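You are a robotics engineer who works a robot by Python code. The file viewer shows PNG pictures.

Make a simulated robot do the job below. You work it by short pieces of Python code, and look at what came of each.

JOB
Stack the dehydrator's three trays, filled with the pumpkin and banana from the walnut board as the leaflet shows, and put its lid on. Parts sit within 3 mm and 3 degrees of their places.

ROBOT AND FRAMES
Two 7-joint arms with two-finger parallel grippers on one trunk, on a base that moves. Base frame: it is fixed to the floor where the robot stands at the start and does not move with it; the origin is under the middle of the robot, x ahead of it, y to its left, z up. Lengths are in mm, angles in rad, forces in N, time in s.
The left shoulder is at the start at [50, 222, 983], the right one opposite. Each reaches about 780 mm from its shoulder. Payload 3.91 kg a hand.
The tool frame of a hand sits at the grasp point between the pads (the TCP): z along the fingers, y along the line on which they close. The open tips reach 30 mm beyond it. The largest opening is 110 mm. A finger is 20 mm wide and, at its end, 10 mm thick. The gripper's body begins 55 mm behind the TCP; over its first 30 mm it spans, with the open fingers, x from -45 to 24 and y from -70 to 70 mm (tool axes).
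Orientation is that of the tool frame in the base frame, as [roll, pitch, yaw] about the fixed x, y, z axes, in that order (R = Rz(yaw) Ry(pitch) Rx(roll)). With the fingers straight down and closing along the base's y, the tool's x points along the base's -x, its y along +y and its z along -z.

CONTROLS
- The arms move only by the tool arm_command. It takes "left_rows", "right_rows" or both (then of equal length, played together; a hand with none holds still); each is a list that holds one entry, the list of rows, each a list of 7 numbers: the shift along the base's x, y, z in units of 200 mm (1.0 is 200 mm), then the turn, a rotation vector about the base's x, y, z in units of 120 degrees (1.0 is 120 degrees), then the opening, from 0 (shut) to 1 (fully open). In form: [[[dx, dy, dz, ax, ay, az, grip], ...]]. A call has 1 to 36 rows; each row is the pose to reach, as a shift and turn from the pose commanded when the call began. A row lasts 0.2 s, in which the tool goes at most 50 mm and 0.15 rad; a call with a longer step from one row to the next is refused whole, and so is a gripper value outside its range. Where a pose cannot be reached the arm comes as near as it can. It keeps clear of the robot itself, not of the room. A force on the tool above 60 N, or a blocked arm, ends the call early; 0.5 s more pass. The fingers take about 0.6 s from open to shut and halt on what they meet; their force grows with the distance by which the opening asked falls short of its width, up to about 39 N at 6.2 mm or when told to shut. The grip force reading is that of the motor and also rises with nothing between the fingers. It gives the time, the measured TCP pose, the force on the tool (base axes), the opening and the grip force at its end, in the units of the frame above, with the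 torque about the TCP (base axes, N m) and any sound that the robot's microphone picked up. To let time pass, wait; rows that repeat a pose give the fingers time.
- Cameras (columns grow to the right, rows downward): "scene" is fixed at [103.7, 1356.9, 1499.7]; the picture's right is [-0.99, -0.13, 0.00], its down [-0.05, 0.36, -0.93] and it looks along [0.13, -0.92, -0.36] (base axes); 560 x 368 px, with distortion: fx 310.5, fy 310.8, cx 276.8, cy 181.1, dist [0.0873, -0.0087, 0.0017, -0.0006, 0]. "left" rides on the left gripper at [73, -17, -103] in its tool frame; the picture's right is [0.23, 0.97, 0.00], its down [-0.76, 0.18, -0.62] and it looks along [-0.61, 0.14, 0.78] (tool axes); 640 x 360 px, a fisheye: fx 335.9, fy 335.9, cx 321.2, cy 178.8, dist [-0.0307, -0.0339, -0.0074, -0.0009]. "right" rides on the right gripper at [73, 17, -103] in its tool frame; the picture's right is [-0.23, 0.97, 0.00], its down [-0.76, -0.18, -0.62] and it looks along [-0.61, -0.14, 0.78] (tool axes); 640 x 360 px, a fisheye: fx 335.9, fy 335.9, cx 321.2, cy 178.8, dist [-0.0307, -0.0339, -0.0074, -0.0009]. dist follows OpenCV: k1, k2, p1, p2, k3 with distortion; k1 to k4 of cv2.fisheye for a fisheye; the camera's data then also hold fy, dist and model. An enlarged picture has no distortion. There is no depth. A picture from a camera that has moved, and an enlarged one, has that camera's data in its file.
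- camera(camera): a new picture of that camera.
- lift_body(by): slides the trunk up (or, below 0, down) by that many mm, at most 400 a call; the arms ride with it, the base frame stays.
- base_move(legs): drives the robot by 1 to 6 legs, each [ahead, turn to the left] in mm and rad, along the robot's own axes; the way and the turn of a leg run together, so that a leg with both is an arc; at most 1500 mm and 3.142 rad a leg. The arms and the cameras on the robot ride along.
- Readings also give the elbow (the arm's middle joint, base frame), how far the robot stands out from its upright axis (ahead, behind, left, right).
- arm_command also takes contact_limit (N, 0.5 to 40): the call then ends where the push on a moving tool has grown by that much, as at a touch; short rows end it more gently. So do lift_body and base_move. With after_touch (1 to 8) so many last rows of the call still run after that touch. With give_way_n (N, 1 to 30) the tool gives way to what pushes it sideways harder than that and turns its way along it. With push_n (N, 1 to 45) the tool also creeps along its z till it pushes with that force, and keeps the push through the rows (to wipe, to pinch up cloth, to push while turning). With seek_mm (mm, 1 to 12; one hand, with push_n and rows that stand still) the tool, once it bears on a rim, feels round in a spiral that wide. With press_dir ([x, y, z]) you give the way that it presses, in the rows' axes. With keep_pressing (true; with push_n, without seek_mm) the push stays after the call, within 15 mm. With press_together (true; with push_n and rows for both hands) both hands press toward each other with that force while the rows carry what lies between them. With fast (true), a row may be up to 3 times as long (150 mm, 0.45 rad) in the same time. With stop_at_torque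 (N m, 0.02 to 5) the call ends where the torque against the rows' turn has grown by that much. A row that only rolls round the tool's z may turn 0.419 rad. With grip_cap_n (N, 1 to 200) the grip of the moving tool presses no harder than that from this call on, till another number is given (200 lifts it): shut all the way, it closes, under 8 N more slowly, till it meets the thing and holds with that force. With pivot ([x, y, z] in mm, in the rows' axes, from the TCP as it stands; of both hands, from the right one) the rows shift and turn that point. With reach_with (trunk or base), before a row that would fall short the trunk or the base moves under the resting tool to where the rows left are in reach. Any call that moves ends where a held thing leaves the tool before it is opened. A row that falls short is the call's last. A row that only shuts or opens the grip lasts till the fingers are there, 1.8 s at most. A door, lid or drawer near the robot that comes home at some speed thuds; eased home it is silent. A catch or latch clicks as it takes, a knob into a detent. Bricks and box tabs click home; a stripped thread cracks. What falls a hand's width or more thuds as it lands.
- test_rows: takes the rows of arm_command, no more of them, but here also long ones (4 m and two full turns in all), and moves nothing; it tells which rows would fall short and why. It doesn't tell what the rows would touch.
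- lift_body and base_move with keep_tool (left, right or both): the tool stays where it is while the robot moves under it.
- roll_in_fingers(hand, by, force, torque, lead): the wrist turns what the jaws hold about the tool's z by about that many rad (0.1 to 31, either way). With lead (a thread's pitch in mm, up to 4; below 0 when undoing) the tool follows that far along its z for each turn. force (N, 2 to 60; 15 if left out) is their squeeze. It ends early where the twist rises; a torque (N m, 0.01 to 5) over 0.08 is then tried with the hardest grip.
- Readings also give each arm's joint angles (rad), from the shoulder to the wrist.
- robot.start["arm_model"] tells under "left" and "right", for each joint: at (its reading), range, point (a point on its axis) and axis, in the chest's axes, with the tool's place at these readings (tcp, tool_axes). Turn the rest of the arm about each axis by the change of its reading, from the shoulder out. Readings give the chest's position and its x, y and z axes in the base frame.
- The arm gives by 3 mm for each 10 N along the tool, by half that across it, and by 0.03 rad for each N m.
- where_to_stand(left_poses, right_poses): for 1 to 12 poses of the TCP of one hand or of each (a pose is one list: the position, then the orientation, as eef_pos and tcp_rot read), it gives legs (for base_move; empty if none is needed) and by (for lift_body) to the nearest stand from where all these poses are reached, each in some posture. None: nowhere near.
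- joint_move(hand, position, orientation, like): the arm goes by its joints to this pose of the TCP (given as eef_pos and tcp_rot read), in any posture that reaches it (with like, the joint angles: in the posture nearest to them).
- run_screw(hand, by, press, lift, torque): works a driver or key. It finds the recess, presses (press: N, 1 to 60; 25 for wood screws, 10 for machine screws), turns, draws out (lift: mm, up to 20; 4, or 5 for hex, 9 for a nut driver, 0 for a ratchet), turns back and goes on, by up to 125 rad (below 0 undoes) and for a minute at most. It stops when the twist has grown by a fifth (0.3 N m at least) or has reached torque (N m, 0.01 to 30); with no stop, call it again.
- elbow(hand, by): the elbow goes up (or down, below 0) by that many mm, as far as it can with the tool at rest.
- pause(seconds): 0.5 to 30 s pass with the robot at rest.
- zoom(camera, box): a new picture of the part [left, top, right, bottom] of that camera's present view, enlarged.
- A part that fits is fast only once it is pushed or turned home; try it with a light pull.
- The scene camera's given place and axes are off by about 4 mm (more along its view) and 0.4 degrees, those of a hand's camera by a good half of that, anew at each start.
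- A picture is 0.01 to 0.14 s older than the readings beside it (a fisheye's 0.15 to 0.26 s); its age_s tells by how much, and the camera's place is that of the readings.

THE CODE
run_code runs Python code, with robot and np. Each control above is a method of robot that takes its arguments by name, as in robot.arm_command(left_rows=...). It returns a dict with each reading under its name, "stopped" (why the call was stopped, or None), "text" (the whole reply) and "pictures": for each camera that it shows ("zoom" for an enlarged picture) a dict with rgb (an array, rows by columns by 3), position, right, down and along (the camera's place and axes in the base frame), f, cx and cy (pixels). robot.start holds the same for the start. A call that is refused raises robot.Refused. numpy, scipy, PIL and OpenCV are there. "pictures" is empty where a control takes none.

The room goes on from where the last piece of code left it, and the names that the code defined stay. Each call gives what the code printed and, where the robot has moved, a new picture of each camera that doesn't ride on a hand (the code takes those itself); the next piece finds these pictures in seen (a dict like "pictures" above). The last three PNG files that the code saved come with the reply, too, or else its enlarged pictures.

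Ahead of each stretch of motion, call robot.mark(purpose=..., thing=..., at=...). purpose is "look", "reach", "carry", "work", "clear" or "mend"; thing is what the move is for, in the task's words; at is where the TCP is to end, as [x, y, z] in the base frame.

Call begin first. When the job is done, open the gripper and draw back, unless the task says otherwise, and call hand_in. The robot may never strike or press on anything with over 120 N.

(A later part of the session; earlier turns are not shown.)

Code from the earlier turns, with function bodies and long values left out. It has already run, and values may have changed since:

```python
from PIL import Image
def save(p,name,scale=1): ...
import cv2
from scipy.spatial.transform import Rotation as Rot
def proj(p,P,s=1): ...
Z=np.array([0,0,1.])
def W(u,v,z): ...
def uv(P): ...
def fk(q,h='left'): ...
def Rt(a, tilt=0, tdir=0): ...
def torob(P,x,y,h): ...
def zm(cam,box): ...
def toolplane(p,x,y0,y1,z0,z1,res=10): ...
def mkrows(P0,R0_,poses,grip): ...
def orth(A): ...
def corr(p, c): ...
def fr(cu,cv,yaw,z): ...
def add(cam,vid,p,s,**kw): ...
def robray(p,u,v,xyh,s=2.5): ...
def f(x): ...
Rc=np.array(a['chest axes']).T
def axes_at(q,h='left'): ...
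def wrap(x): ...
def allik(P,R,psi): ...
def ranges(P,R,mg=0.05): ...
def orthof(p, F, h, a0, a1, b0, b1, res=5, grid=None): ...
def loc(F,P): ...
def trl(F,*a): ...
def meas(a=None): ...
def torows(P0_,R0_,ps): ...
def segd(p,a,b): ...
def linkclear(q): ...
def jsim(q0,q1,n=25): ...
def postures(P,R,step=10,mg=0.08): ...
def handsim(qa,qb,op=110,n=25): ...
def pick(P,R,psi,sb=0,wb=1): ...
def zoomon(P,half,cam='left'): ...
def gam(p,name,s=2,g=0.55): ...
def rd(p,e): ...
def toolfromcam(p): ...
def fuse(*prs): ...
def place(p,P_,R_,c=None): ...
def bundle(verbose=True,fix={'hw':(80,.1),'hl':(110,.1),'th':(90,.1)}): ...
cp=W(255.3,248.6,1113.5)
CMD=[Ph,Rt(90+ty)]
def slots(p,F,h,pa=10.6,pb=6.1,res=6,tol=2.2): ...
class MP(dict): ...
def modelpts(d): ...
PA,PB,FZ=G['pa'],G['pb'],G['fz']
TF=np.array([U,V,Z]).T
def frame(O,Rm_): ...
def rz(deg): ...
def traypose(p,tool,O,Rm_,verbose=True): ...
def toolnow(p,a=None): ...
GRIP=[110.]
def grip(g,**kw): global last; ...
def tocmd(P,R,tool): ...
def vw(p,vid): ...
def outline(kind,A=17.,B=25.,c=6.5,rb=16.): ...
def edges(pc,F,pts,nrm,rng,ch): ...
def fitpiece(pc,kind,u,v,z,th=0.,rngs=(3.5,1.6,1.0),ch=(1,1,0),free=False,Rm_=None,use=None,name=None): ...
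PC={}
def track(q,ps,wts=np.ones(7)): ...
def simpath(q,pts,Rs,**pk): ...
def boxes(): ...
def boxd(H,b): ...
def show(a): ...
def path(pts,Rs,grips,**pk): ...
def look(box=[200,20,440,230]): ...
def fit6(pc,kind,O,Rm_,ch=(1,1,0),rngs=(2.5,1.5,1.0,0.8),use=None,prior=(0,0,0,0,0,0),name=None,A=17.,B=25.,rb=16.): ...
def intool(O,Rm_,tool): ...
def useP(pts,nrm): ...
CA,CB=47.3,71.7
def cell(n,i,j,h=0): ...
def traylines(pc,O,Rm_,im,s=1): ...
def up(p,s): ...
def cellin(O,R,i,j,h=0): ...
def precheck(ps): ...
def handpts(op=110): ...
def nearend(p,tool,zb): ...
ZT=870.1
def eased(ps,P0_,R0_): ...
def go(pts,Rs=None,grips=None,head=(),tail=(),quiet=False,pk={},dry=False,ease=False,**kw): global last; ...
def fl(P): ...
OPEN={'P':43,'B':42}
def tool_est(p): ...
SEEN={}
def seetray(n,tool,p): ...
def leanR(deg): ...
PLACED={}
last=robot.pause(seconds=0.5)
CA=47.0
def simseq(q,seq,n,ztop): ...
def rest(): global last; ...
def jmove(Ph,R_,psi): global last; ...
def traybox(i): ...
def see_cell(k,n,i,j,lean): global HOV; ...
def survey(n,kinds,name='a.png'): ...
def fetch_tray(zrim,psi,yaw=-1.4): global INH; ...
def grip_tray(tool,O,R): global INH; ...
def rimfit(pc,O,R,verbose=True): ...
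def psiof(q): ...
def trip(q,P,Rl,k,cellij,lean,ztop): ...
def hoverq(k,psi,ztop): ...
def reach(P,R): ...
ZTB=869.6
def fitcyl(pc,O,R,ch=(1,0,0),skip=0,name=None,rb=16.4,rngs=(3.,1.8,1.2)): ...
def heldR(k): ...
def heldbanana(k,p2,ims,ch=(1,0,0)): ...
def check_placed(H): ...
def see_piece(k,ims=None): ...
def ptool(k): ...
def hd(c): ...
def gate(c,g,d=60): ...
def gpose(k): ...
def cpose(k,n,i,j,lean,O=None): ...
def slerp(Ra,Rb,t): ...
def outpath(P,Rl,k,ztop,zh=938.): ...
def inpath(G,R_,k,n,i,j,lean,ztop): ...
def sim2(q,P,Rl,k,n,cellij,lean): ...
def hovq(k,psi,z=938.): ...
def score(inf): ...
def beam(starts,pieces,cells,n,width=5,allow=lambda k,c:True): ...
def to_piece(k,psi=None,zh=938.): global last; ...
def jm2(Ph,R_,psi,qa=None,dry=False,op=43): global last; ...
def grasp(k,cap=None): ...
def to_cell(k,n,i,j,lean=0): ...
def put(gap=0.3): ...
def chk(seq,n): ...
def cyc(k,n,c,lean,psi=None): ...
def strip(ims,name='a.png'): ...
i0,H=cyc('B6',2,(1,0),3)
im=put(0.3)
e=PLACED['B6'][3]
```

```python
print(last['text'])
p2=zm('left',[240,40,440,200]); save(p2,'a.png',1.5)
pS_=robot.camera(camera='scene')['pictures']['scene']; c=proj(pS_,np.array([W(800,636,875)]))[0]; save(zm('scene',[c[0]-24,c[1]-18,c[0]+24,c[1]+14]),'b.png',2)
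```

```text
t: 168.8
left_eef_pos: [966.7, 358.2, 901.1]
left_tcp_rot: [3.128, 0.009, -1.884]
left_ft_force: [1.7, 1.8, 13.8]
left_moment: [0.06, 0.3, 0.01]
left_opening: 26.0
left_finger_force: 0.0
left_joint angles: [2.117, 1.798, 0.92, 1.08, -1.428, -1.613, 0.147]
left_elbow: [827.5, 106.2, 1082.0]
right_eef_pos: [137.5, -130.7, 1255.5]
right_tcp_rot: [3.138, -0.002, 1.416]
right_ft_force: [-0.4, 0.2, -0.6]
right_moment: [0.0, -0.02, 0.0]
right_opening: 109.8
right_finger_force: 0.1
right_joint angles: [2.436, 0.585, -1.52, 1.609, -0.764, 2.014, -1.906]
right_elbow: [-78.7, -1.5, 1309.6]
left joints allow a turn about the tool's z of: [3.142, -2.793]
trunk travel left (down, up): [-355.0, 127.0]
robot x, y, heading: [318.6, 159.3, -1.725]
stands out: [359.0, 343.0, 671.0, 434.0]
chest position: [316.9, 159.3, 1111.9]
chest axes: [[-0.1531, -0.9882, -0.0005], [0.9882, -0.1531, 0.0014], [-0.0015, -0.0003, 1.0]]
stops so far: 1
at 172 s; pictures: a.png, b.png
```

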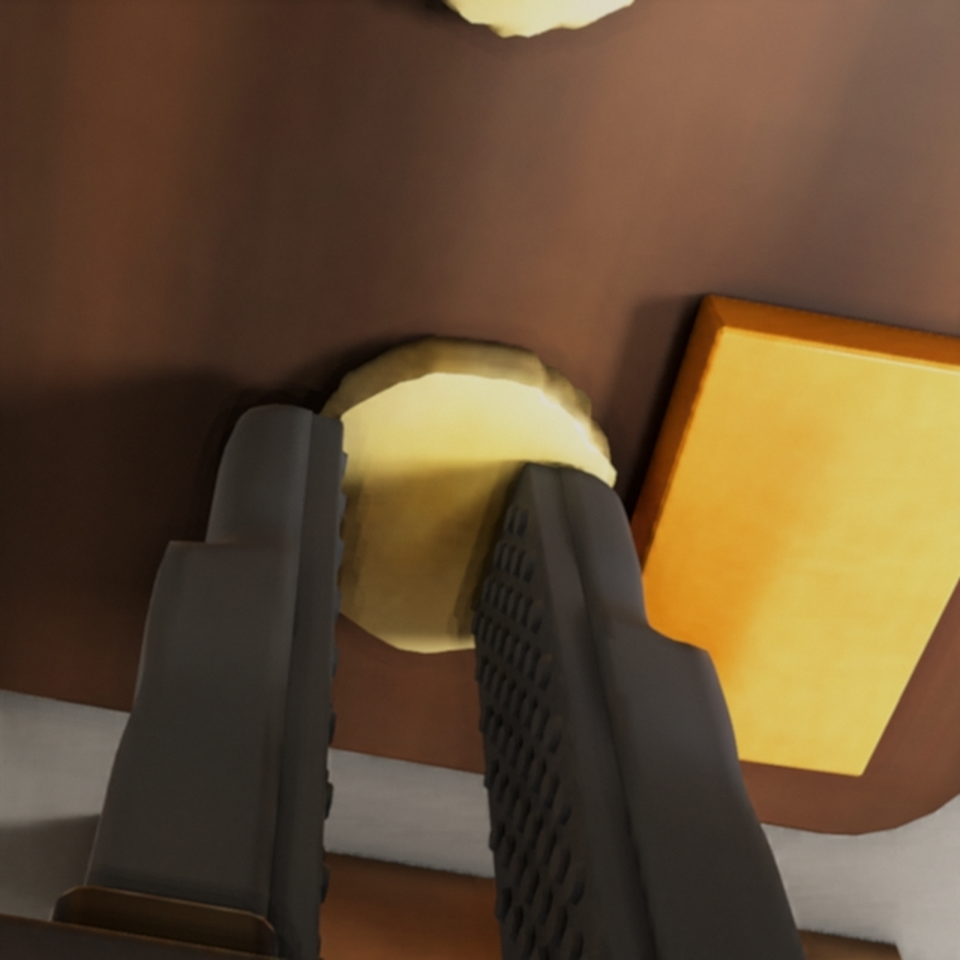

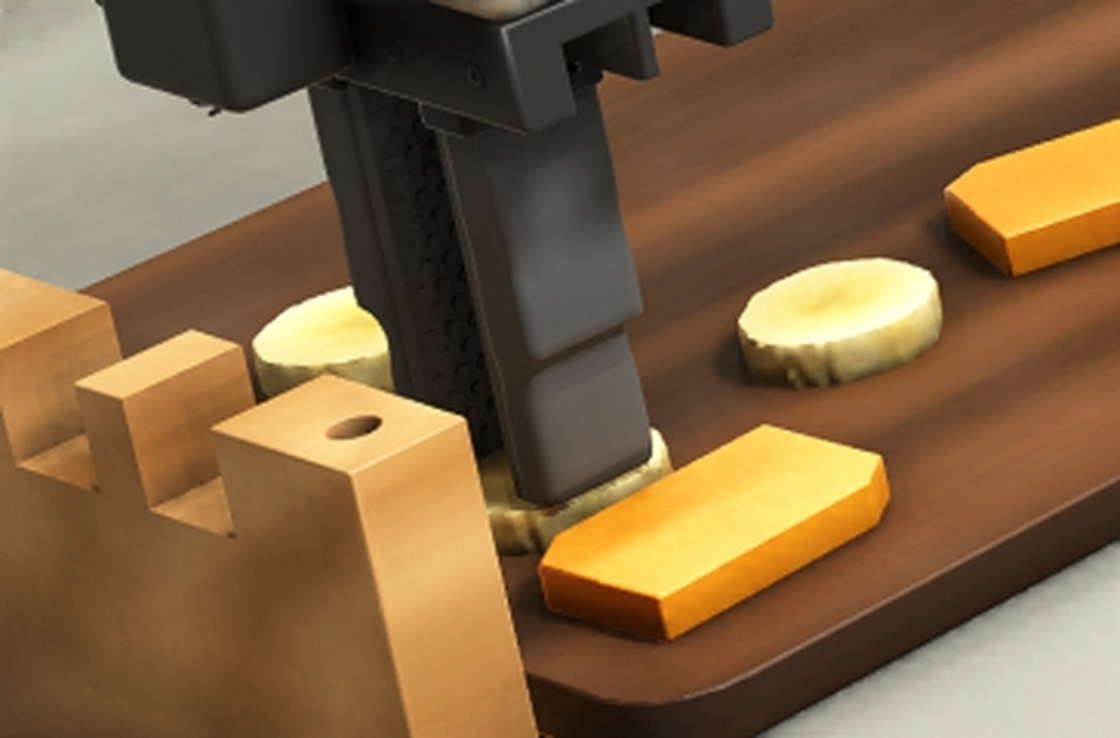

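```python
tl=fuse(toolfromcam(p2),toolfromcam(p2)); print(uv(tl[0]))
pc=place(p2,*tl)
im=orthof(pc,frame(W(800,636,ZTB),TF),0,-55,45,-50,60,7,grid=10); Image.fromarray(im).save('a.png')
ims=[]; print(fitpiece(pc,'P',767.5,634.5,ZTB,3.6,name=ims))
# the block from the earlier pass over the farthest slice and from the scene camera
zb=zm('scene',[c[0]-34,c[1]-26,c[0]+22,c[1]+18]); save(zb,'b.png',2)
pl=robot.camera(camera='left')['pictures']['left']; save(pl,'c.png',2)
```

```text
[811.88 637.66 900.33]
(np.float64(769.804169617774), np.float64(635.2060423858396), np.float64(3.4611120062532117), {'n': 38, 'of': 58, 'rms': 0.09, 'grow': array([-0.13,  0.08])})
at 175 s; pictures: a.png, b.png, c.png
```

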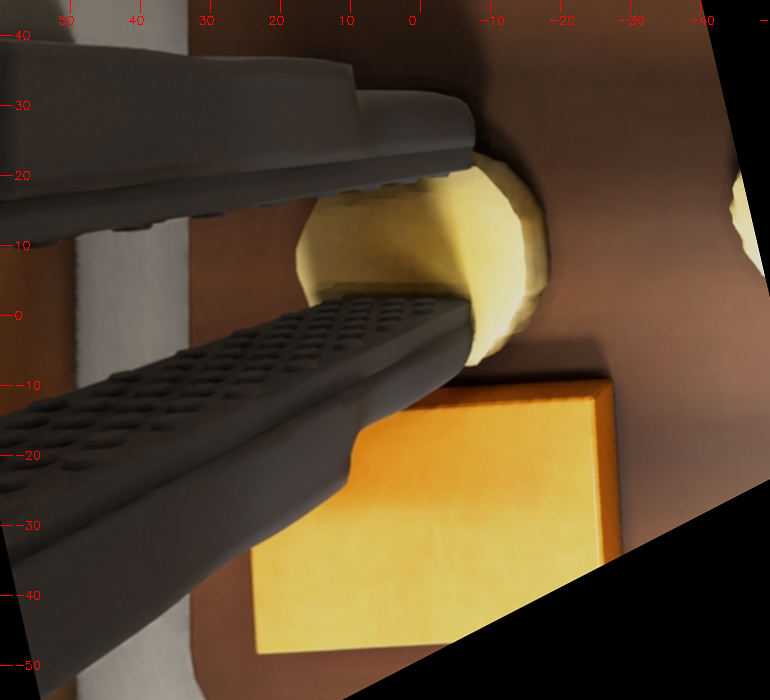

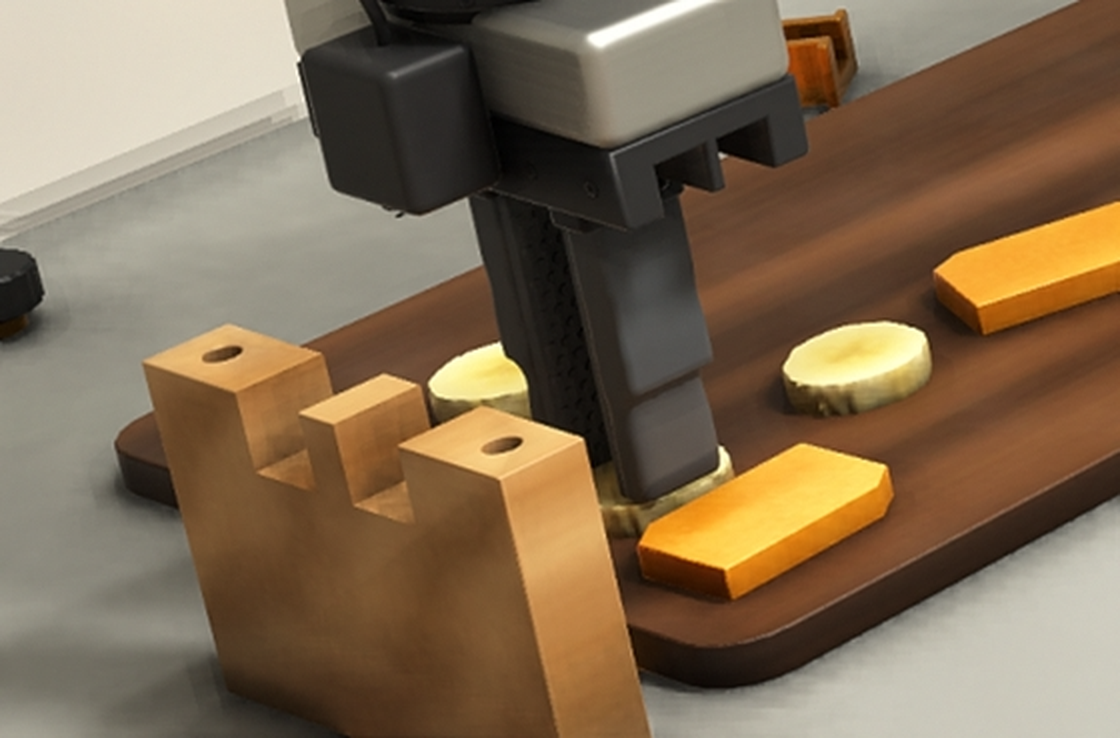

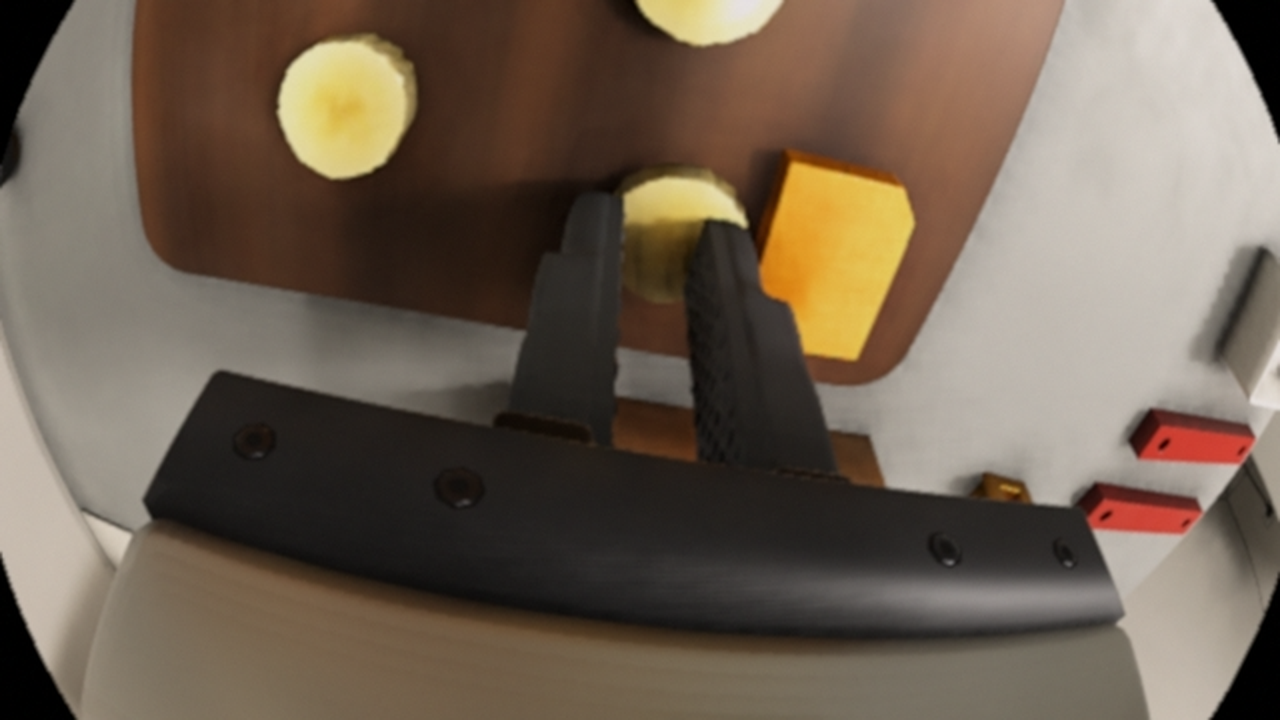

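```python
PC['B8']=np.array([809.,638.5,-72.]); PC['P8']=np.array([769.3,635.4,3.5])
G,R_=gpose('B8'); robot.mark(purpose='mend',thing='banana slice',at=fl(G))
GRIP[0]=18; Hv=G.copy(); Hv[2]=932
a=go([CMD[0]+Z*22,Hv],[CMD[1],R_],[18,42],pk=dict(blend=4,vmax=42,acc=12),ease=True,grip_cap_n=4); assert not a['stopped']
s=see_piece('B8'); SEEN['B8']=(s[0],s[1],-72.,s[3],s[4])
p=zoomon([W(790+a_,636+b_,ZT) for a_ in (-50,50) for b_ in (-45,45)],4); tool=tool_est(p); pc=place(p,*tool); ims=[]
print(fitpiece(pc,'P',769,635,ZTB,3.5,name=ims))
def fingers(im,C,a,op,a1,b1,res):
    for s_ in (1,-1):
        pts=np.array([C[:2]+rz(a)[:2,:2]@np.array([x,s_*y]) for x,y in ((-10,op/2),(10,op/2),(10,op/2+10),(-10,op/2+10))])
        cv2.polylines(im,[np.c_[(b1-pts[:,1])*res,(a1-pts[:,0])*res].astype(np.int32)],True,(0,255,255),1)
    return im
im=orthof(pc,frame(W(0,0,ZTB),TF),0,740,850,580,690,7,grid=10); Image.fromarray(fingers(im,np.array(s[:2]),18,42,850,690,7)).save('a.png')
```

```text
rows 16 j6 margin 0.29 links 84 hand block 22
t=178.1 stop=None tcp=[808.06 637.64 932.8 ] yaw=18.18 lean=[ 0.16 -0.11] F=[-0.22 -0.28 -0.3 ] open=42.1 gf=0.1 q=[ 2.05  1.8   0.88  1.1  -1.37 -1.72 -1.12] el=[ 751.  358. 1084.] cz=1110.6
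  tool-cmd [-0.09  0.03 -0.11]
  B8 at [808.73 636.35 861.6 ] r=16.24 n=64/70 rms=0.42
(np.float64(769.7344894526162), np.float64(634.7639118799124), np.float64(3.2235289860120004), {'n': 58, 'of': 58, 'rms': 0.04, 'grow': array([0.13, 0.07])})
at 178 s; pictures: scene, a.png
```

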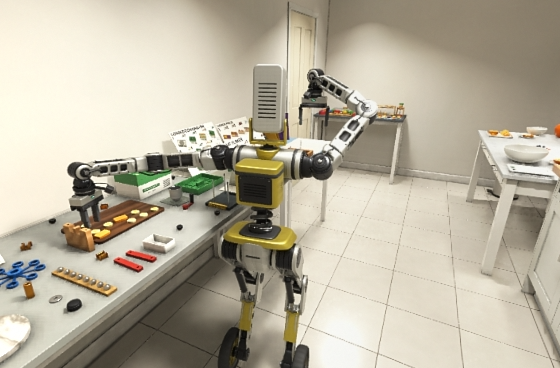

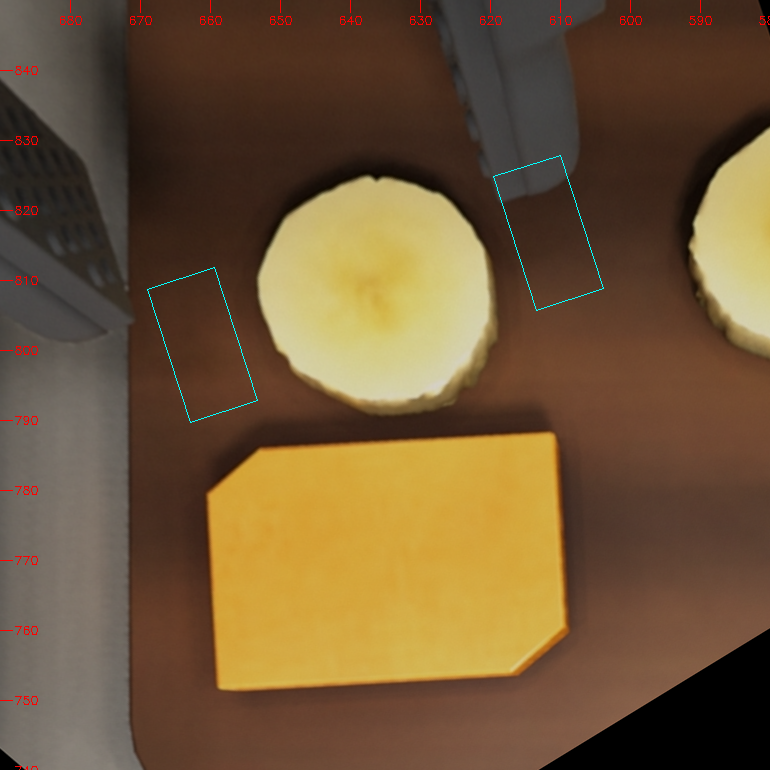

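```python
PC['P8']=np.array([770.,635.5,3.2])
GONE={'P1','P2','P3','P4','P5','P6','B2','B10','B6'}
def room(k,c=None,a=None,gone=None):
    c=PC[k][:2] if c is None else np.array(c); a=90+PC[k][2] if a is None else a; op=OPEN[k[0]]; best=(99,'')
    F=np.array([c+rz(a)[:2,:2]@np.array([x,s_*y]) for s_ in (1,-1) for x in np.linspace(-10,10,11) for y in (op/2,op/2+5,op/2+10)])
    for m,(u_,v_,t_) in PC.items():
        if m==k or m in (GONE if gone is None else gone): continue
        if m[0]=='B': d=np.linalg.norm(F-[u_,v_],axis=1).min()-16.8
        else: L=(F-[u_,v_])@rz(t_)[:2,:2]; d=np.linalg.norm(np.maximum(np.abs(L)-[17,25],0),axis=1).min()
        best=min(best,(round(float(d),1),m))
    return best
print({k:room(k) for k in PC if k not in GONE})
_grasp=grasp
def grasp(k,cap=None):
    r_=room(k,SEEN[k][:2],90+SEEN[k][2]); print('  room',r_); assert r_[0]>3
    w=_grasp(k,cap); GONE.add(k); return w
grasp('B8')
print(sim2(np.array(last['left_joint angles']),None,None,'B8',2,(1,1),3)[3])
p2=zm('left',[260,70,400,190]); ims=[]; h_=heldbanana('B8',p2,ims,ch=(0,1,0)); strip(ims)
```

```text
{'P7': (9.3, 'B5'), 'P8': (-9.1, 'B8'), 'B1': (36.8, 'B4'), 'B3': (6.3, 'B4'), 'B4': (6.3, 'B3'), 'B5': (4.0, 'P7'), 'B7': (25.4, 'P7'), 'B8': (5.6, 'P8'), 'B9': (31.1, 'B8')}
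  room (4.3, 'P8')
  rows 5 j6 margin 0.31 links 84 hand block 11
t=180.7 stop=None tcp=[810.07 636.29 892.4 ] yaw=17.65 lean=[ 0.05 -0.14] F=[-0.13 -0.57 -1.  ] open=32.7 gf=4.8 q=[ 2.15  1.8   0.91  1.11 -1.42 -1.61 -1.14] el=[ 754.  355. 1079.] cz=1110.6
(np.float64(0.29), 'j6', 85, np.float64(0.1))
  held [-0.51 -0.06 32.6 ] r=16.32 n=46/50 rms=0.42
at 181 s; pictures: scene, a.png
```

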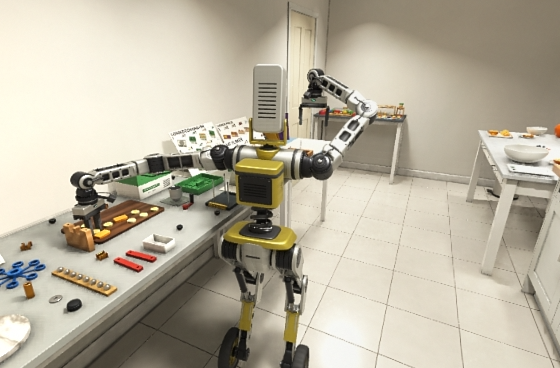

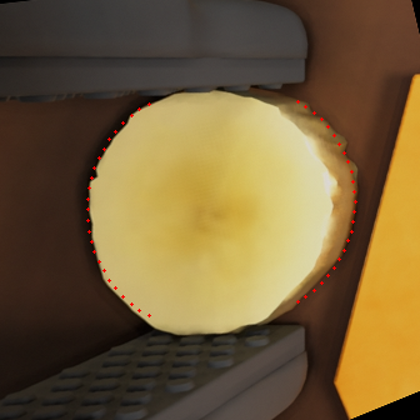

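```python
H=to_cell('B8',2,1,1,3)
strip([H['im']]); Image.fromarray(traylines(place(H['p'],*H['tool']),H['O'],H['R'],up(H['p'],1.2),1.2)).save('b.png')
```

```text
rows 19 j6 margin 0.30 links 84 hand wall 13
t=185.0 stop=None tcp=[1048.37  286.6  1025.6 ] yaw=90.20 lean=[ 3.01 -0.16] F=[0.83 0.37 0.5 ] open=32.6 gf=5.2 q=[ 2.06  1.13  1.12  0.65 -1.67 -1.68  1.15] el=[ 771.  183. 1170.] cz=1110.8
  tray n=124 rms=0.20px O=[1000.96  212.99  986.36] rot(deg u,v,z)=[-0.13  0.04  0.42]
  true-cmd [ 1.88  0.66 -0.22]
  held [-0.45 -0.13 32.6 ] r=16.41 n=48/50 rms=0.39
at 185 s; pictures: scene, a.png, b.png
```

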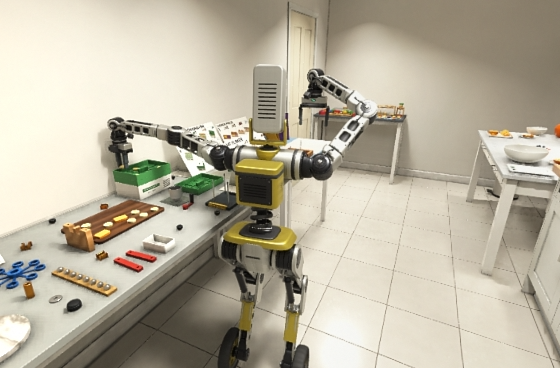

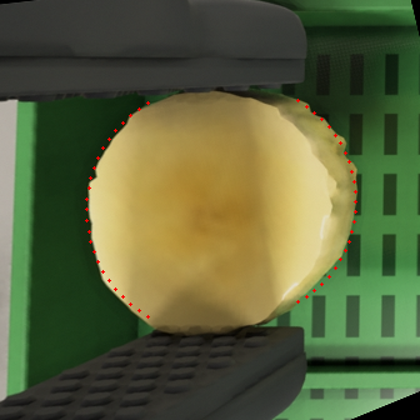

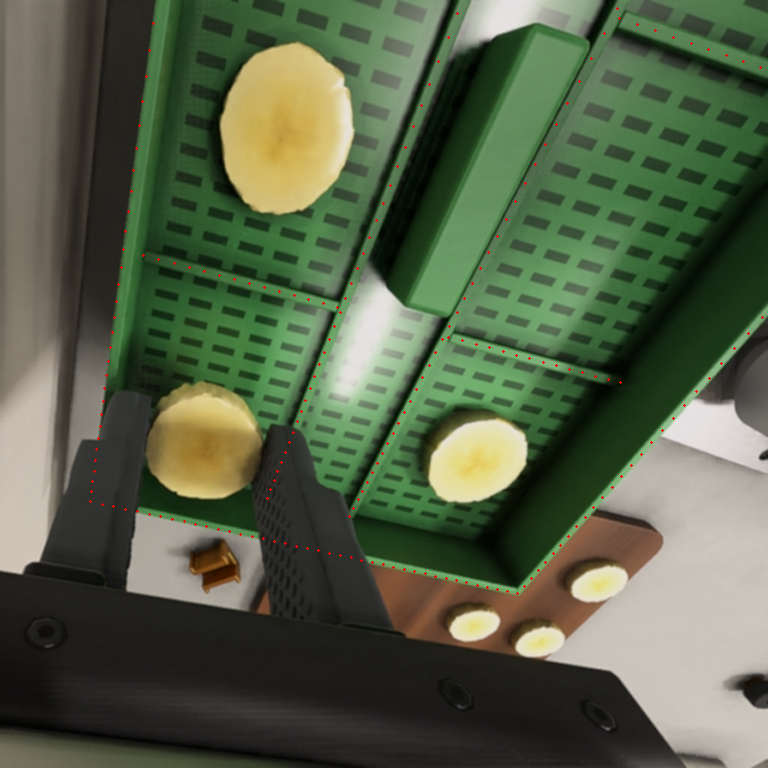

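```python
im=put(0.3)
e=PLACED['B8'][3]; assert np.abs(e[:2]).max()<1.6
chk([('B7',(1,-1),3),('B9',(-1,0),0)],2)
i0,H=cyc('B7',2,(1,-1),3)
strip([im,i0,H['im']]); Image.fromarray(traylines(place(H['p'],*H['tool']),H['O'],H['R'],up(H['p'],1.2),1.2)).save('b.png')
```

```text
rows 5 j6 margin 0.34 links 85 hand wall 14
t=186.7 stop=None tcp=[1044.17  283.68  993.4 ] yaw=90.71 lean=[ 3.07 -0.02] F=[-0.19  0.26  0.5 ] open=32.6 gf=5.1 q=[ 1.92  1.11  1.28  0.75 -1.67 -1.62  1.11] el=[ 769.  171. 1155.] cz=1110.8
t=187.2 stop=None tcp=[1044.04  283.74  993.4 ] yaw=90.71 lean=[ 3.07 -0.02] F=[0.35 0.53 0.2 ] open=36.6 gf=0.0 q=[ 1.92  1.11  1.28  0.75 -1.67 -1.62  1.11] el=[ 769.  171. 1155.] cz=1110.8
  tray n=94 rms=0.31px O=[999.43 213.17 986.5 ] rot(deg u,v,z)=[-0.12  0.09  0.49]
  true-cmd [ 2.31  0.05 -0.96]
  B8 in tray 2 cell 1,1: error a=-0.38 b=-0.73 turn=0.00 r=16.31 n=56/58 rms=0.37  tool above floor 33.03
   B7 (1, -1) [ 1.79  0.91  1.41  0.66 -1.66 -1.61  1.4 ] ['0.3', 'j6', '75', '0.12']
   B9 (-1, 0) [ 1.85  0.67  1.43  1.38 -1.79 -1.58  0.93] ['0.27', 'j6', '42', '0.1']
  rows 16 j6 margin 0.30 links 85 hand wall 15
t=190.6 stop=None tcp=[817.74 575.74 937.3 ] yaw=89.91 lean=[-0.03 -0.23] F=[ 0.34 -0.41  0.5 ] open=42.4 gf=0.1 q=[ 2.05  1.54  1.06  1.36 -1.58 -1.6   0.08] el=[ 776.  294. 1118.] cz=1113.9
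  tool-cmd [ 0.56  0.11 -0.71]
  B7 at [816.96 574.66 861.6 ] r=16.24 n=69/72 rms=0.41
  room (25.0, 'P7')
  rows 6 j6 margin 0.42 links 85 hand block 76
t=193.8 stop=None tcp=[816.14 573.23 893.9 ] yaw=89.91 lean=[-0.21  0.17] F=[-0.78  0.8  -1.  ] open=32.3 gf=5.0 q=[ 2.12  1.53  1.15  1.38 -1.62 -1.45  0.08] el=[ 775.  290. 1117.] cz=1113.9
  rows 17 j6 margin 0.31 links 74 hand wall 12
t=197.7 stop=None tcp=[1046.66  140.8  1025.8 ] yaw=90.14 lean=[ 2.78 -0.05] F=[ 0.12 -0.38 -0.5 ] open=32.3 gf=5.3 q=[ 1.9   0.94  1.3   0.57 -1.67 -1.68  1.45] el=[ 752.  125. 1167.] cz=1110.0
  tray n=76 rms=0.22px O=[1000.9   213.53  985.76] rot(deg u,v,z)=[-0.06 -0.04  0.26]
  true-cmd [ 0.58 -0.73 -0.23]
  held [-0.85 -0.01 32.6 ] r=16.37 n=49/50 rms=0.43
at 198 s; pictures: scene, a.png, b.png
```

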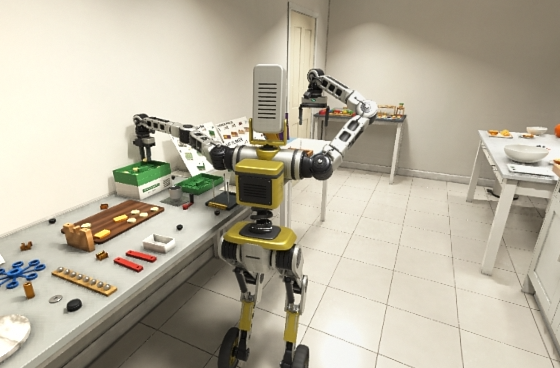

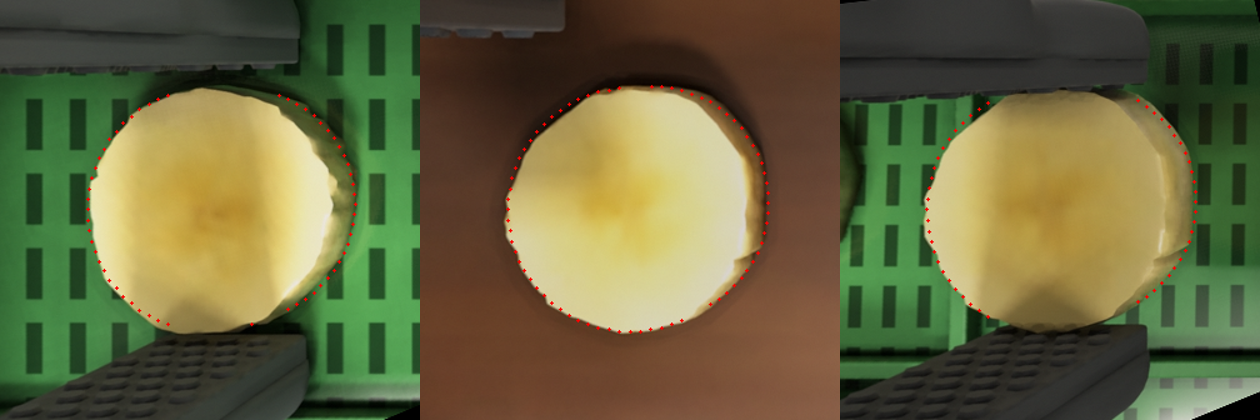

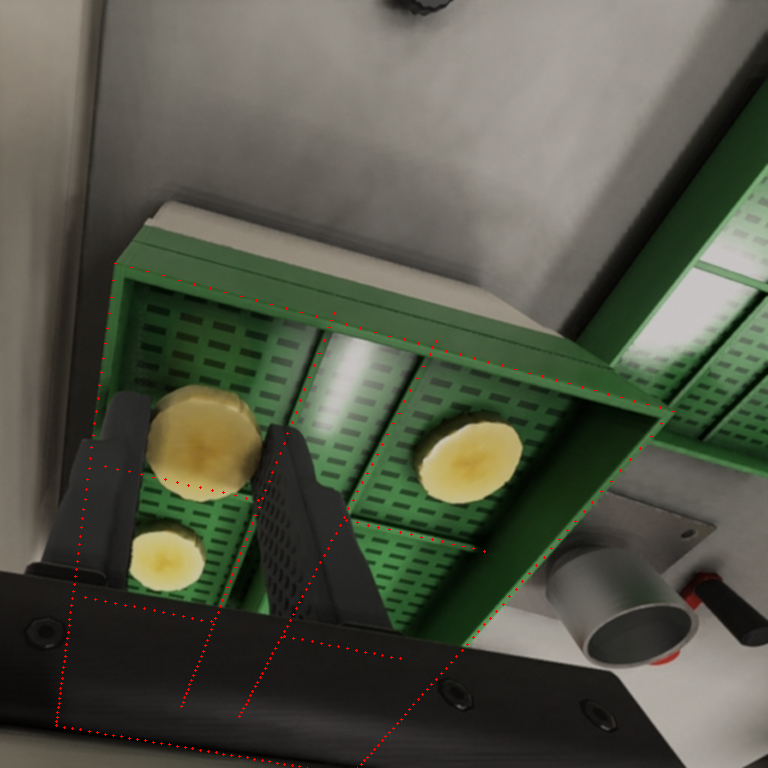

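```python
im=put(0.3)
e=PLACED['B7'][3]; assert np.abs(e[:2]).max()<1.6
chk([('B9',(-1,0),0)],2); print(room('B9'))
i0,H=cyc('B9',2,(-1,0),0)
strip([im,i0,H['im']]); Image.fromarray(traylines(place(H['p'],*H['tool']),H['O'],H['R'],up(H['p'],1.2),1.2)).save('b.png')
```

```text
rows 5 j6 margin 0.34 links 79 hand wall 13
t=199.4 stop=None tcp=[1046.18  142.64  994.4 ] yaw=90.60 lean=[3.24 0.21] F=[-0.88  0.77 -0.1 ] open=32.3 gf=4.6 q=[ 1.8   0.9   1.42  0.67 -1.68 -1.61  1.41] el=[ 750.  114. 1155.] cz=1113.0
t=199.9 stop=None tcp=[1046.05  142.39  994.5 ] yaw=90.60 lean=[3.24 0.21] F=[ 0.19  0.38 -0.1 ] open=36.1 gf=0.0 q=[ 1.8   0.9   1.42  0.67 -1.68 -1.61  1.41] el=[ 750.  114. 1155.] cz=1113.0
  tray n=60 rms=0.22px O=[1000.53  214.69  986.17] rot(deg u,v,z)=[-0.23 -0.03  0.07]
  true-cmd [ 1.13 -0.95 -0.44]
  B7 in tray 2 cell 1,-1: error a=-0.16 b=0.38 turn=0.00 r=16.05 n=52/58 rms=0.45  tool above floor 33.33
   B9 (-1, 0) [ 1.87  0.67  1.44  1.38 -1.81 -1.56  0.93] ['0.27', 'j6', '44', '0.1']
(67.7, 'P8')
  rows 19 j6 margin 0.26 links 81 hand wall 13
t=203.8 stop=None tcp=[886.68 620.77 937.9 ] yaw=90.08 lean=[0.03 0.  ] F=[-0.78  0.8   0.2 ] open=41.7 gf=0.1 q=[ 1.97  1.85  0.81  0.75 -1.22 -1.74  0.45] el=[ 746.  375. 1086.] cz=1111.1
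  tool-cmd [-0.02  0.39  0.11]
  B9 at [886.41 618.41 861.6 ] r=16.30 n=71/72 rms=0.36
  room (67.0, 'P8')
  rows 6 j6 margin 0.28 links 84 hand block 37
t=206.1 stop=None tcp=[886.65 618.24 893.9 ] yaw=90.08 lean=[0.03 0.11] F=[-0.5   0.57  0.6 ] open=32.0 gf=9.4 q=[ 2.12  1.84  0.82  0.76 -1.32 -1.62  0.44] el=[ 750.  367. 1075.] cz=1111.1
  rows 15 j6 margin 0.29 links 52 hand block 39
t=209.5 stop=None tcp=[ 955.3   212.08 1024.  ] yaw=90.08 lean=[0.03 0.11] F=[-0.78  0.8   0.2 ] open=32.2 gf=4.7 q=[ 1.9   0.67  1.34  1.33 -1.82 -1.65  0.94] el=[ 714.   63. 1185.] cz=1110.0
  tray n=104 rms=0.22px O=[1001.36  213.    986.35] rot(deg u,v,z)=[0.01 0.09 0.12]
  true-cmd [ 0.85  0.53 -0.64]
  held [-0.71  0.18 32.6 ] r=16.69 n=47/50 rms=0.38
at 210 s; pictures: scene, a.png, b.png
```

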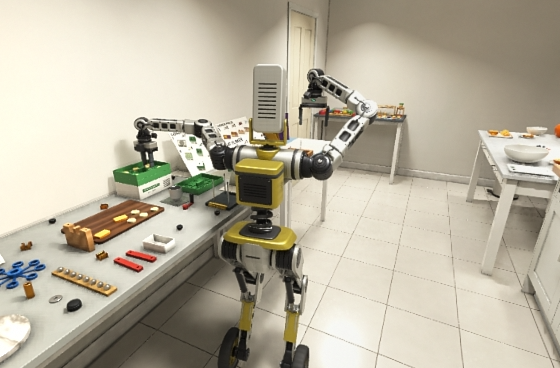

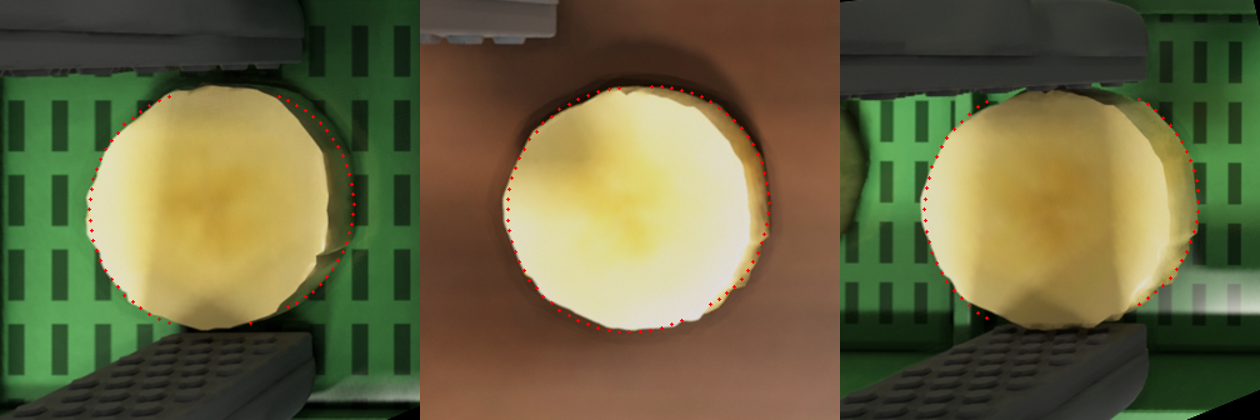

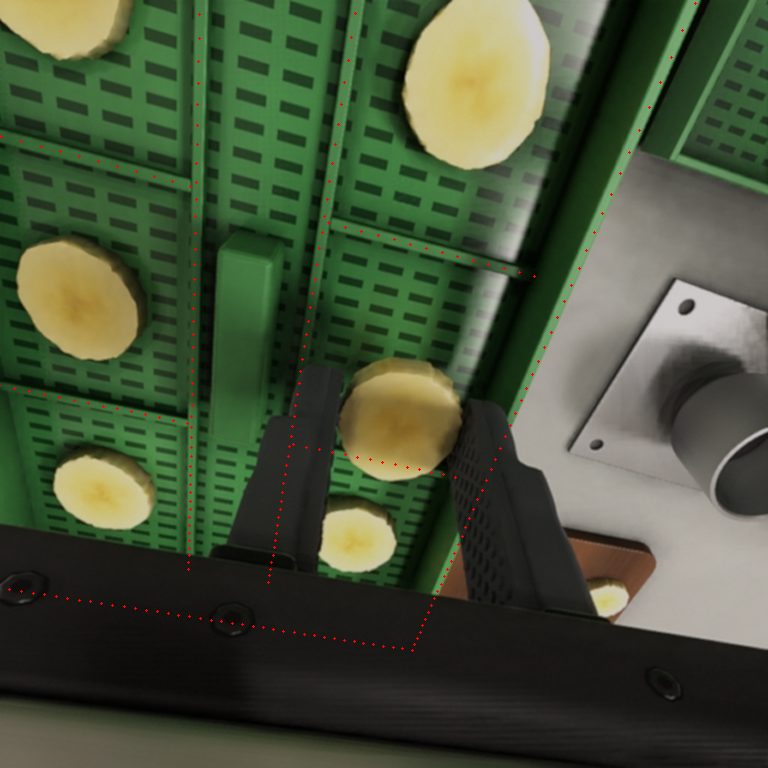

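```python
im=put(0.3); strip([im])
e=PLACED['B9'][3]; assert np.abs(e[:2]).max()<1.6
q0=np.array(last['left_joint angles']); c0=uv(CMD[0])
for top in ((965,205,1075),(950,200,1060),(930,190,1060)):
  qg,inf=simpath(q0,[CMD[0],W(c0[0],c0[1],1040),W(*top)],[CMD[1],CMD[1],Rt(89.5)],blend=16); print(top,qg,inf)
  for psi in (-30,-36,-42):
    Ph=W(785,35.7,950); q=pick(Ph,Rt(88.6),psi); r_,T_=jsim(qg,q); hs=handsim(qg,q,26); d=1e9
    for t in np.linspace(0,1,40):
        p_,Rr,_=fk(qg+(q-qg)*t); Hh=uv(cp+(p_+handpts(26)@Rr.T)@Rc.T); d=min(d,min(boxd(Hh,b) for b in boxes().values()))
    G3=W(785,35.7,895.5); q2,inf2=simpath(q,[Ph,G3,W(785,35.7,1068),W(850,150,1070),W(932,213,1062),W(1001,213,1062),W(1001,213,1027)],[Rt(88.6)]*4+[Rt(90.3)]*3,blend=20)
    print('   ',psi,q,r_,hs,round(d),inf2,q2)
```

```text
rows 5 j6 margin 0.37 links 39 hand stack 63
t=211.3 stop=None tcp=[954.16 212.35 993.8 ] yaw=90.14 lean=[0.03 0.06] F=[-0.31  0.32 -0.1 ] open=32.2 gf=4.8 q=[ 1.84  0.67  1.42  1.38 -1.78 -1.59  0.93] el=[ 712.   54. 1173.] cz=1110.0
t=212.1 stop=None tcp=[954.04 212.41 993.8 ] yaw=90.14 lean=[-0.03  0.06] F=[ 0.29  0.09 -0.1 ] open=36.2 gf=0.0 q=[ 1.84  0.67  1.42  1.38 -1.78 -1.59  0.93] el=[ 712.   54. 1173.] cz=1110.0
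  tray n=78 rms=0.28px O=[1000.86  213.69  986.28] rot(deg u,v,z)=[-0.09  0.07  0.17]
  true-cmd [ 0.87 -0.33 -0.66]
  B9 in tray 2 cell -1,0: error a=0.11 b=-1.02 turn=0.00 r=16.42 n=53/57 rms=0.40  tool above floor 32.9
(965, 205, 1075) [ 1.99  0.69  1.22  1.2  -1.84 -1.75  1.01] {'margin': 'j6:0.25', 'clear': 40, 'elz': 1177, 'step': np.float64(0.05)}
    -30 [ 2.42  0.12  2.16  1.95 -2.39 -0.82  1.51] {'dev': 32, 'sink': 0, 'clear': 63, 'elmin': 1207, 'umax': 965} {'wall': 1024, 'leaf': 90, 'zmin': 920} 0 {'margin': 'j5:0.12', 'clear': 64, 'elz': 1281, 'step': np.float64(0.1)} [ 2.64  0.8   1.72  1.03 -2.73 -1.28  1.41]
    -36 [ 2.35  0.07  2.11  1.95 -2.28 -0.88  1.43] {'dev': 31, 'sink': 0, 'clear': 61, 'elmin': 1207, 'umax': 965} {'wall': 1024, 'leaf': 92, 'zmin': 920} 0 {'margin': 'j5:0.22', 'clear': 56, 'elz': 1276, 'step': np.float64(0.1)} [ 2.57  0.79  1.69  1.03 -2.63 -1.3   1.37]
    -42 [ 2.27  0.03  2.05  1.95 -2.18 -0.95  1.36] {'dev': 32, 'sink': 0, 'clear': 58, 'elmin': 1207, 'umax': 965} {'wall': 1024, 'leaf': 94, 'zmin': 920} 0 {'margin': 'j5:0.31', 'clear': 48, 'elz': 1270, 'step': np.float64(0.1)} [ 2.5   0.79  1.65  1.03 -2.54 -1.33  1.32]
(950, 200, 1060) [ 1.94  0.63  1.26  1.31 -1.84 -1.72  0.96] {'margin': 'j6:0.29', 'clear': 40, 'elz': 1177, 'step': np.float64(0.04)}
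    -30 [ 2.42  0.12  2.16  1.95 -2.39 -0.82  1.51] {'dev': 30, 'sink': 0, 'clear': 49, 'elmin': 1201, 'umax': 950} {'wall': 1009, 'leaf': 94, 'zmin': 920} 0 {'margin': 'j5:0.12', 'clear': 64, 'elz': 1281, 'step': np.float64(0.1)} [ 2.64  0.8   1.72  1.03 -2.73 -1.28  1.41]
    -36 [ 2.35  0.07  2.11  1.95 -2.28 -0.88  1.43] {'dev': 28, 'sink': 0, 'clear': 49, 'elmin': 1201, 'umax': 950} {'wall': 1009, 'leaf': 95, 'zmin': 920} 0 {'margin': 'j5:0.22', 'clear': 56, 'elz': 1276, 'step': np.float64(0.1)} [ 2.57  0.79  1.69  1.03 -2.63 -1.3   1.37]
    -42 [ 2.27  0.03  2.05  1.95 -2.18 -0.95  1.36] {'dev': 27, 'sink': 0, 'clear': 47, 'elmin': 1201, 'umax': 950} {'wall': 1009, 'leaf': 97, 'zmin': 920} 0 {'margin': 'j5:0.31', 'clear': 48, 'elz': 1270, 'step': np.float64(0.1)} [ 2.5   0.79  1.65  1.03 -2.54 -1.33  1.32]
(930, 190, 1060) [ 1.92  0.56  1.27  1.42 -1.85 -1.72  0.93] {'margin': 'j6:0.29', 'clear': 37, 'elz': 1177, 'step': np.float64(0.04)}
    -30 [ 2.42  0.12  2.16  1.95 -2.39 -0.82  1.51] {'dev': 31, 'sink': 0, 'clear': 37, 'elmin': 1202, 'umax': 930} {'wall': 989, 'leaf': 100, 'zmin': 920} 0 {'margin': 'j5:0.12', 'clear': 64, 'elz': 1281, 'step': np.float64(0.1)} [ 2.64  0.8   1.72  1.03 -2.73 -1.28  1.41]
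    -36 [ 2.35  0.07  2.11  1.95 -2.28 -0.88  1.43] {'dev': 26, 'sink': 0, 'clear': 37, 'elmin': 1202, 'umax': 930} {'wall': 989, 'leaf': 102, 'zmin': 920} 0 {'margin': 'j5:0.22', 'clear': 56, 'elz': 1276, 'step': np.float64(0.1)} [ 2.57  0.79  1.69  1.03 -2.63 -1.3   1.37]
    -42 [ 2.27  0.03  2.05  1.95 -2.18 -0.95  1.36] {'dev': 24, 'sink': 0, 'clear': 37, 'elmin': 1202, 'umax': 930} {'wall': 989, 'leaf': 104, 'zmin': 920} 0 {'margin': 'j5:0.31', 'clear': 48, 'elz': 1270, 'step': np.float64(0.1)} [ 2.5   0.79  1.65  1.03 -2.54 -1.33  1.32]
at 212 s; pictures: scene, a.png
```

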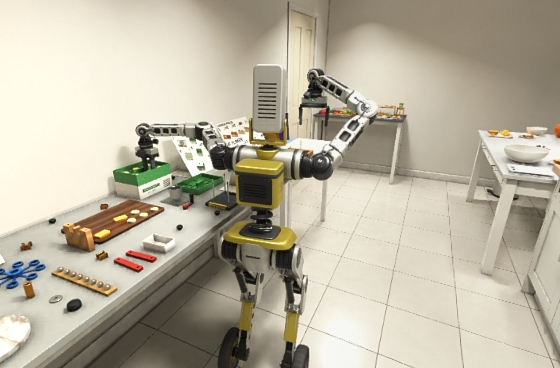

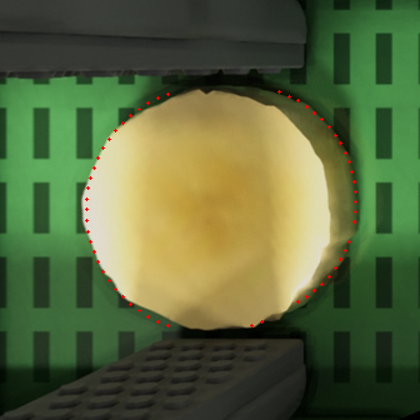

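```python
def jd(qa,q,op=26):
    d=1e9
    for t in np.linspace(0,1,40):
        p_,Rr,_=fk(qa+(q-qa)*t); Hh=uv(cp+(p_+handpts(op)@Rr.T)@Rc.T); d=min(d,min(boxd(Hh,b) for b in boxes().values()))
    return round(d)
top=(958,208,1078); qg,inf=simpath(q0,[CMD[0],W(c0[0],c0[1],1040),W(*top)],[CMD[1],CMD[1],Rt(89.5)],blend=16); print(inf)
for z_ in (970,985,1000,1015):
    q=pick(W(785,35.7,z_),Rt(88.6),-36); print(z_,q,jd(qg,q),jsim(qg,q)[0],simpath(q,[W(785,35.7,z_),W(785,35.7,895.5),W(785,35.7,1068),W(850,150,1070),W(932,213,1062),W(1001,213,1062),W(1001,213,1027)],[Rt(88.6)]*4+[Rt(90.3)]*3,blend=20))
robot.mark(purpose='reach',thing='third tray',at=fl(W(785,35.7,895.5)))
a=go([W(c0[0],c0[1],1040),W(*top)],[CMD[1],Rt(89.5)],[GRIP[0],26],pk=dict(blend=16,vmax=30,acc=12),ease=True,grip_cap_n=25); assert not a['stopped']
def survey(n,kinds,name='a.png'):
    p=zm('left',[120,0,520,230]); tool=tool_est(p); O,R=seetray(n,tool,p); pc=place(p,*tool)
    for (i,j),kd in kinds.items():
        t=0
        if kd=='P': C=cellin(O,R,i,j,8.3); O_,Rp,inf=fit6(pc,'P',C,R,ch=(2,0,-1),prior=(0,0,100,3000,3000,0)); t=np.degrees(Rot.from_matrix(R.T@Rp).as_rotvec()[2])
        else: C=cellin(O,R,i,j,0); O_,inf=fitcyl(pc,C,R)
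        e=R.T@(O_-C); print(f"  cell {i},{j} {kd}: a={e[0]:.2f} b={e[1]:.2f} turn={t:.2f}",inf)
    im=orthof(pc,frame(O,R),FZ+8,-90,90,-120,120,5)
    for i in (-1,1):
        for j in (-1,0,1): cv2.drawMarker(im,(int((120-j*CB)*5),int((90-i*CA)*5)),(255,0,0),cv2.MARKER_CROSS,20,1)
    Image.fromarray(im).save(name)
survey(2,{(i,j):'B' for i in (-1,1) for j in (-1,0,1)})
```

```text
{'margin': 'j6:0.25', 'clear': 40, 'elz': 1178, 'step': np.float64(0.04)}
970 [ 2.38  0.05  2.08  1.94 -2.32 -0.93  1.46] 0 {'dev': 29, 'sink': 0, 'clear': 61, 'elmin': 1209, 'umax': 958} (array([ 2.58,  0.79,  1.69,  1.03, -2.65, -1.3 ,  1.37]), {'margin': 'j5:0.21', 'clear': 55, 'elz': 1278, 'step': np.float64(0.1)})
985 [ 2.41  0.03  2.06  1.93 -2.36 -0.96  1.49] 3 {'dev': 27, 'sink': 0, 'clear': 61, 'elmin': 1209, 'umax': 958} (array([ 2.58,  0.8 ,  1.69,  1.03, -2.65, -1.3 ,  1.38]), {'margin': 'j5:0.20', 'clear': 60, 'elz': 1277, 'step': np.float64(0.1)})
1000 [ 2.43  0.01  2.04  1.92 -2.39 -1.    1.51] 10 {'dev': 26, 'sink': 0, 'clear': 61, 'elmin': 1209, 'umax': 958} (array([ 2.59,  0.8 ,  1.7 ,  1.03, -2.66, -1.3 ,  1.38]), {'margin': 'j5:0.19', 'clear': 57, 'elz': 1279, 'step': np.float64(0.1)})
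1015 [ 2.46 -0.01  2.02  1.9  -2.42 -1.04  1.53] 18 {'dev': 25, 'sink': 0, 'clear': 61, 'elmin': 1209, 'umax': 958} (array([ 2.6 ,  0.8 ,  1.7 ,  1.03, -2.67, -1.3 ,  1.38]), {'margin': 'j5:0.18', 'clear': 61, 'elz': 1278, 'step': np.float64(0.1)})
  rows 8 j6 margin 0.25 links 40 hand stack 68
t=214.0 stop=None tcp=[ 958.89  208.09 1077.7 ] yaw=89.51 lean=[0.09 0.06] F=[ 0.38 -0.19  0.1 ] open=25.6 gf=0.1 q=[ 1.99  0.68  1.21  1.23 -1.85 -1.76  0.98] el=[ 714.   67. 1208.] cz=1112.8
  tray n=155 rms=0.19px O=[1001.84  213.84  986.46] rot(deg u,v,z)=[-0.04  0.1   0.13]
  cell -1,-1 B: a=0.71 b=-0.81 turn=0.00 r=16.47 n=68/72 rms=0.40
  cell -1,0 B: a=0.04 b=-0.06 turn=0.00 r=15.89 n=62/72 rms=0.52
  cell -1,1 B: a=-1.10 b=2.16 turn=0.00 r=14.91 n=47/58 rms=0.54
  cell 1,-1 B: a=0.71 b=-0.14 turn=0.00 r=16.45 n=65/72 rms=0.43
  cell 1,0 B: a=0.91 b=1.50 turn=0.00 r=16.07 n=50/72 rms=0.64
  cell 1,1 B: a=-0.34 b=0.33 turn=0.00 r=16.25 n=58/72 rms=0.59
at 214 s; pictures: scene, a.png
```

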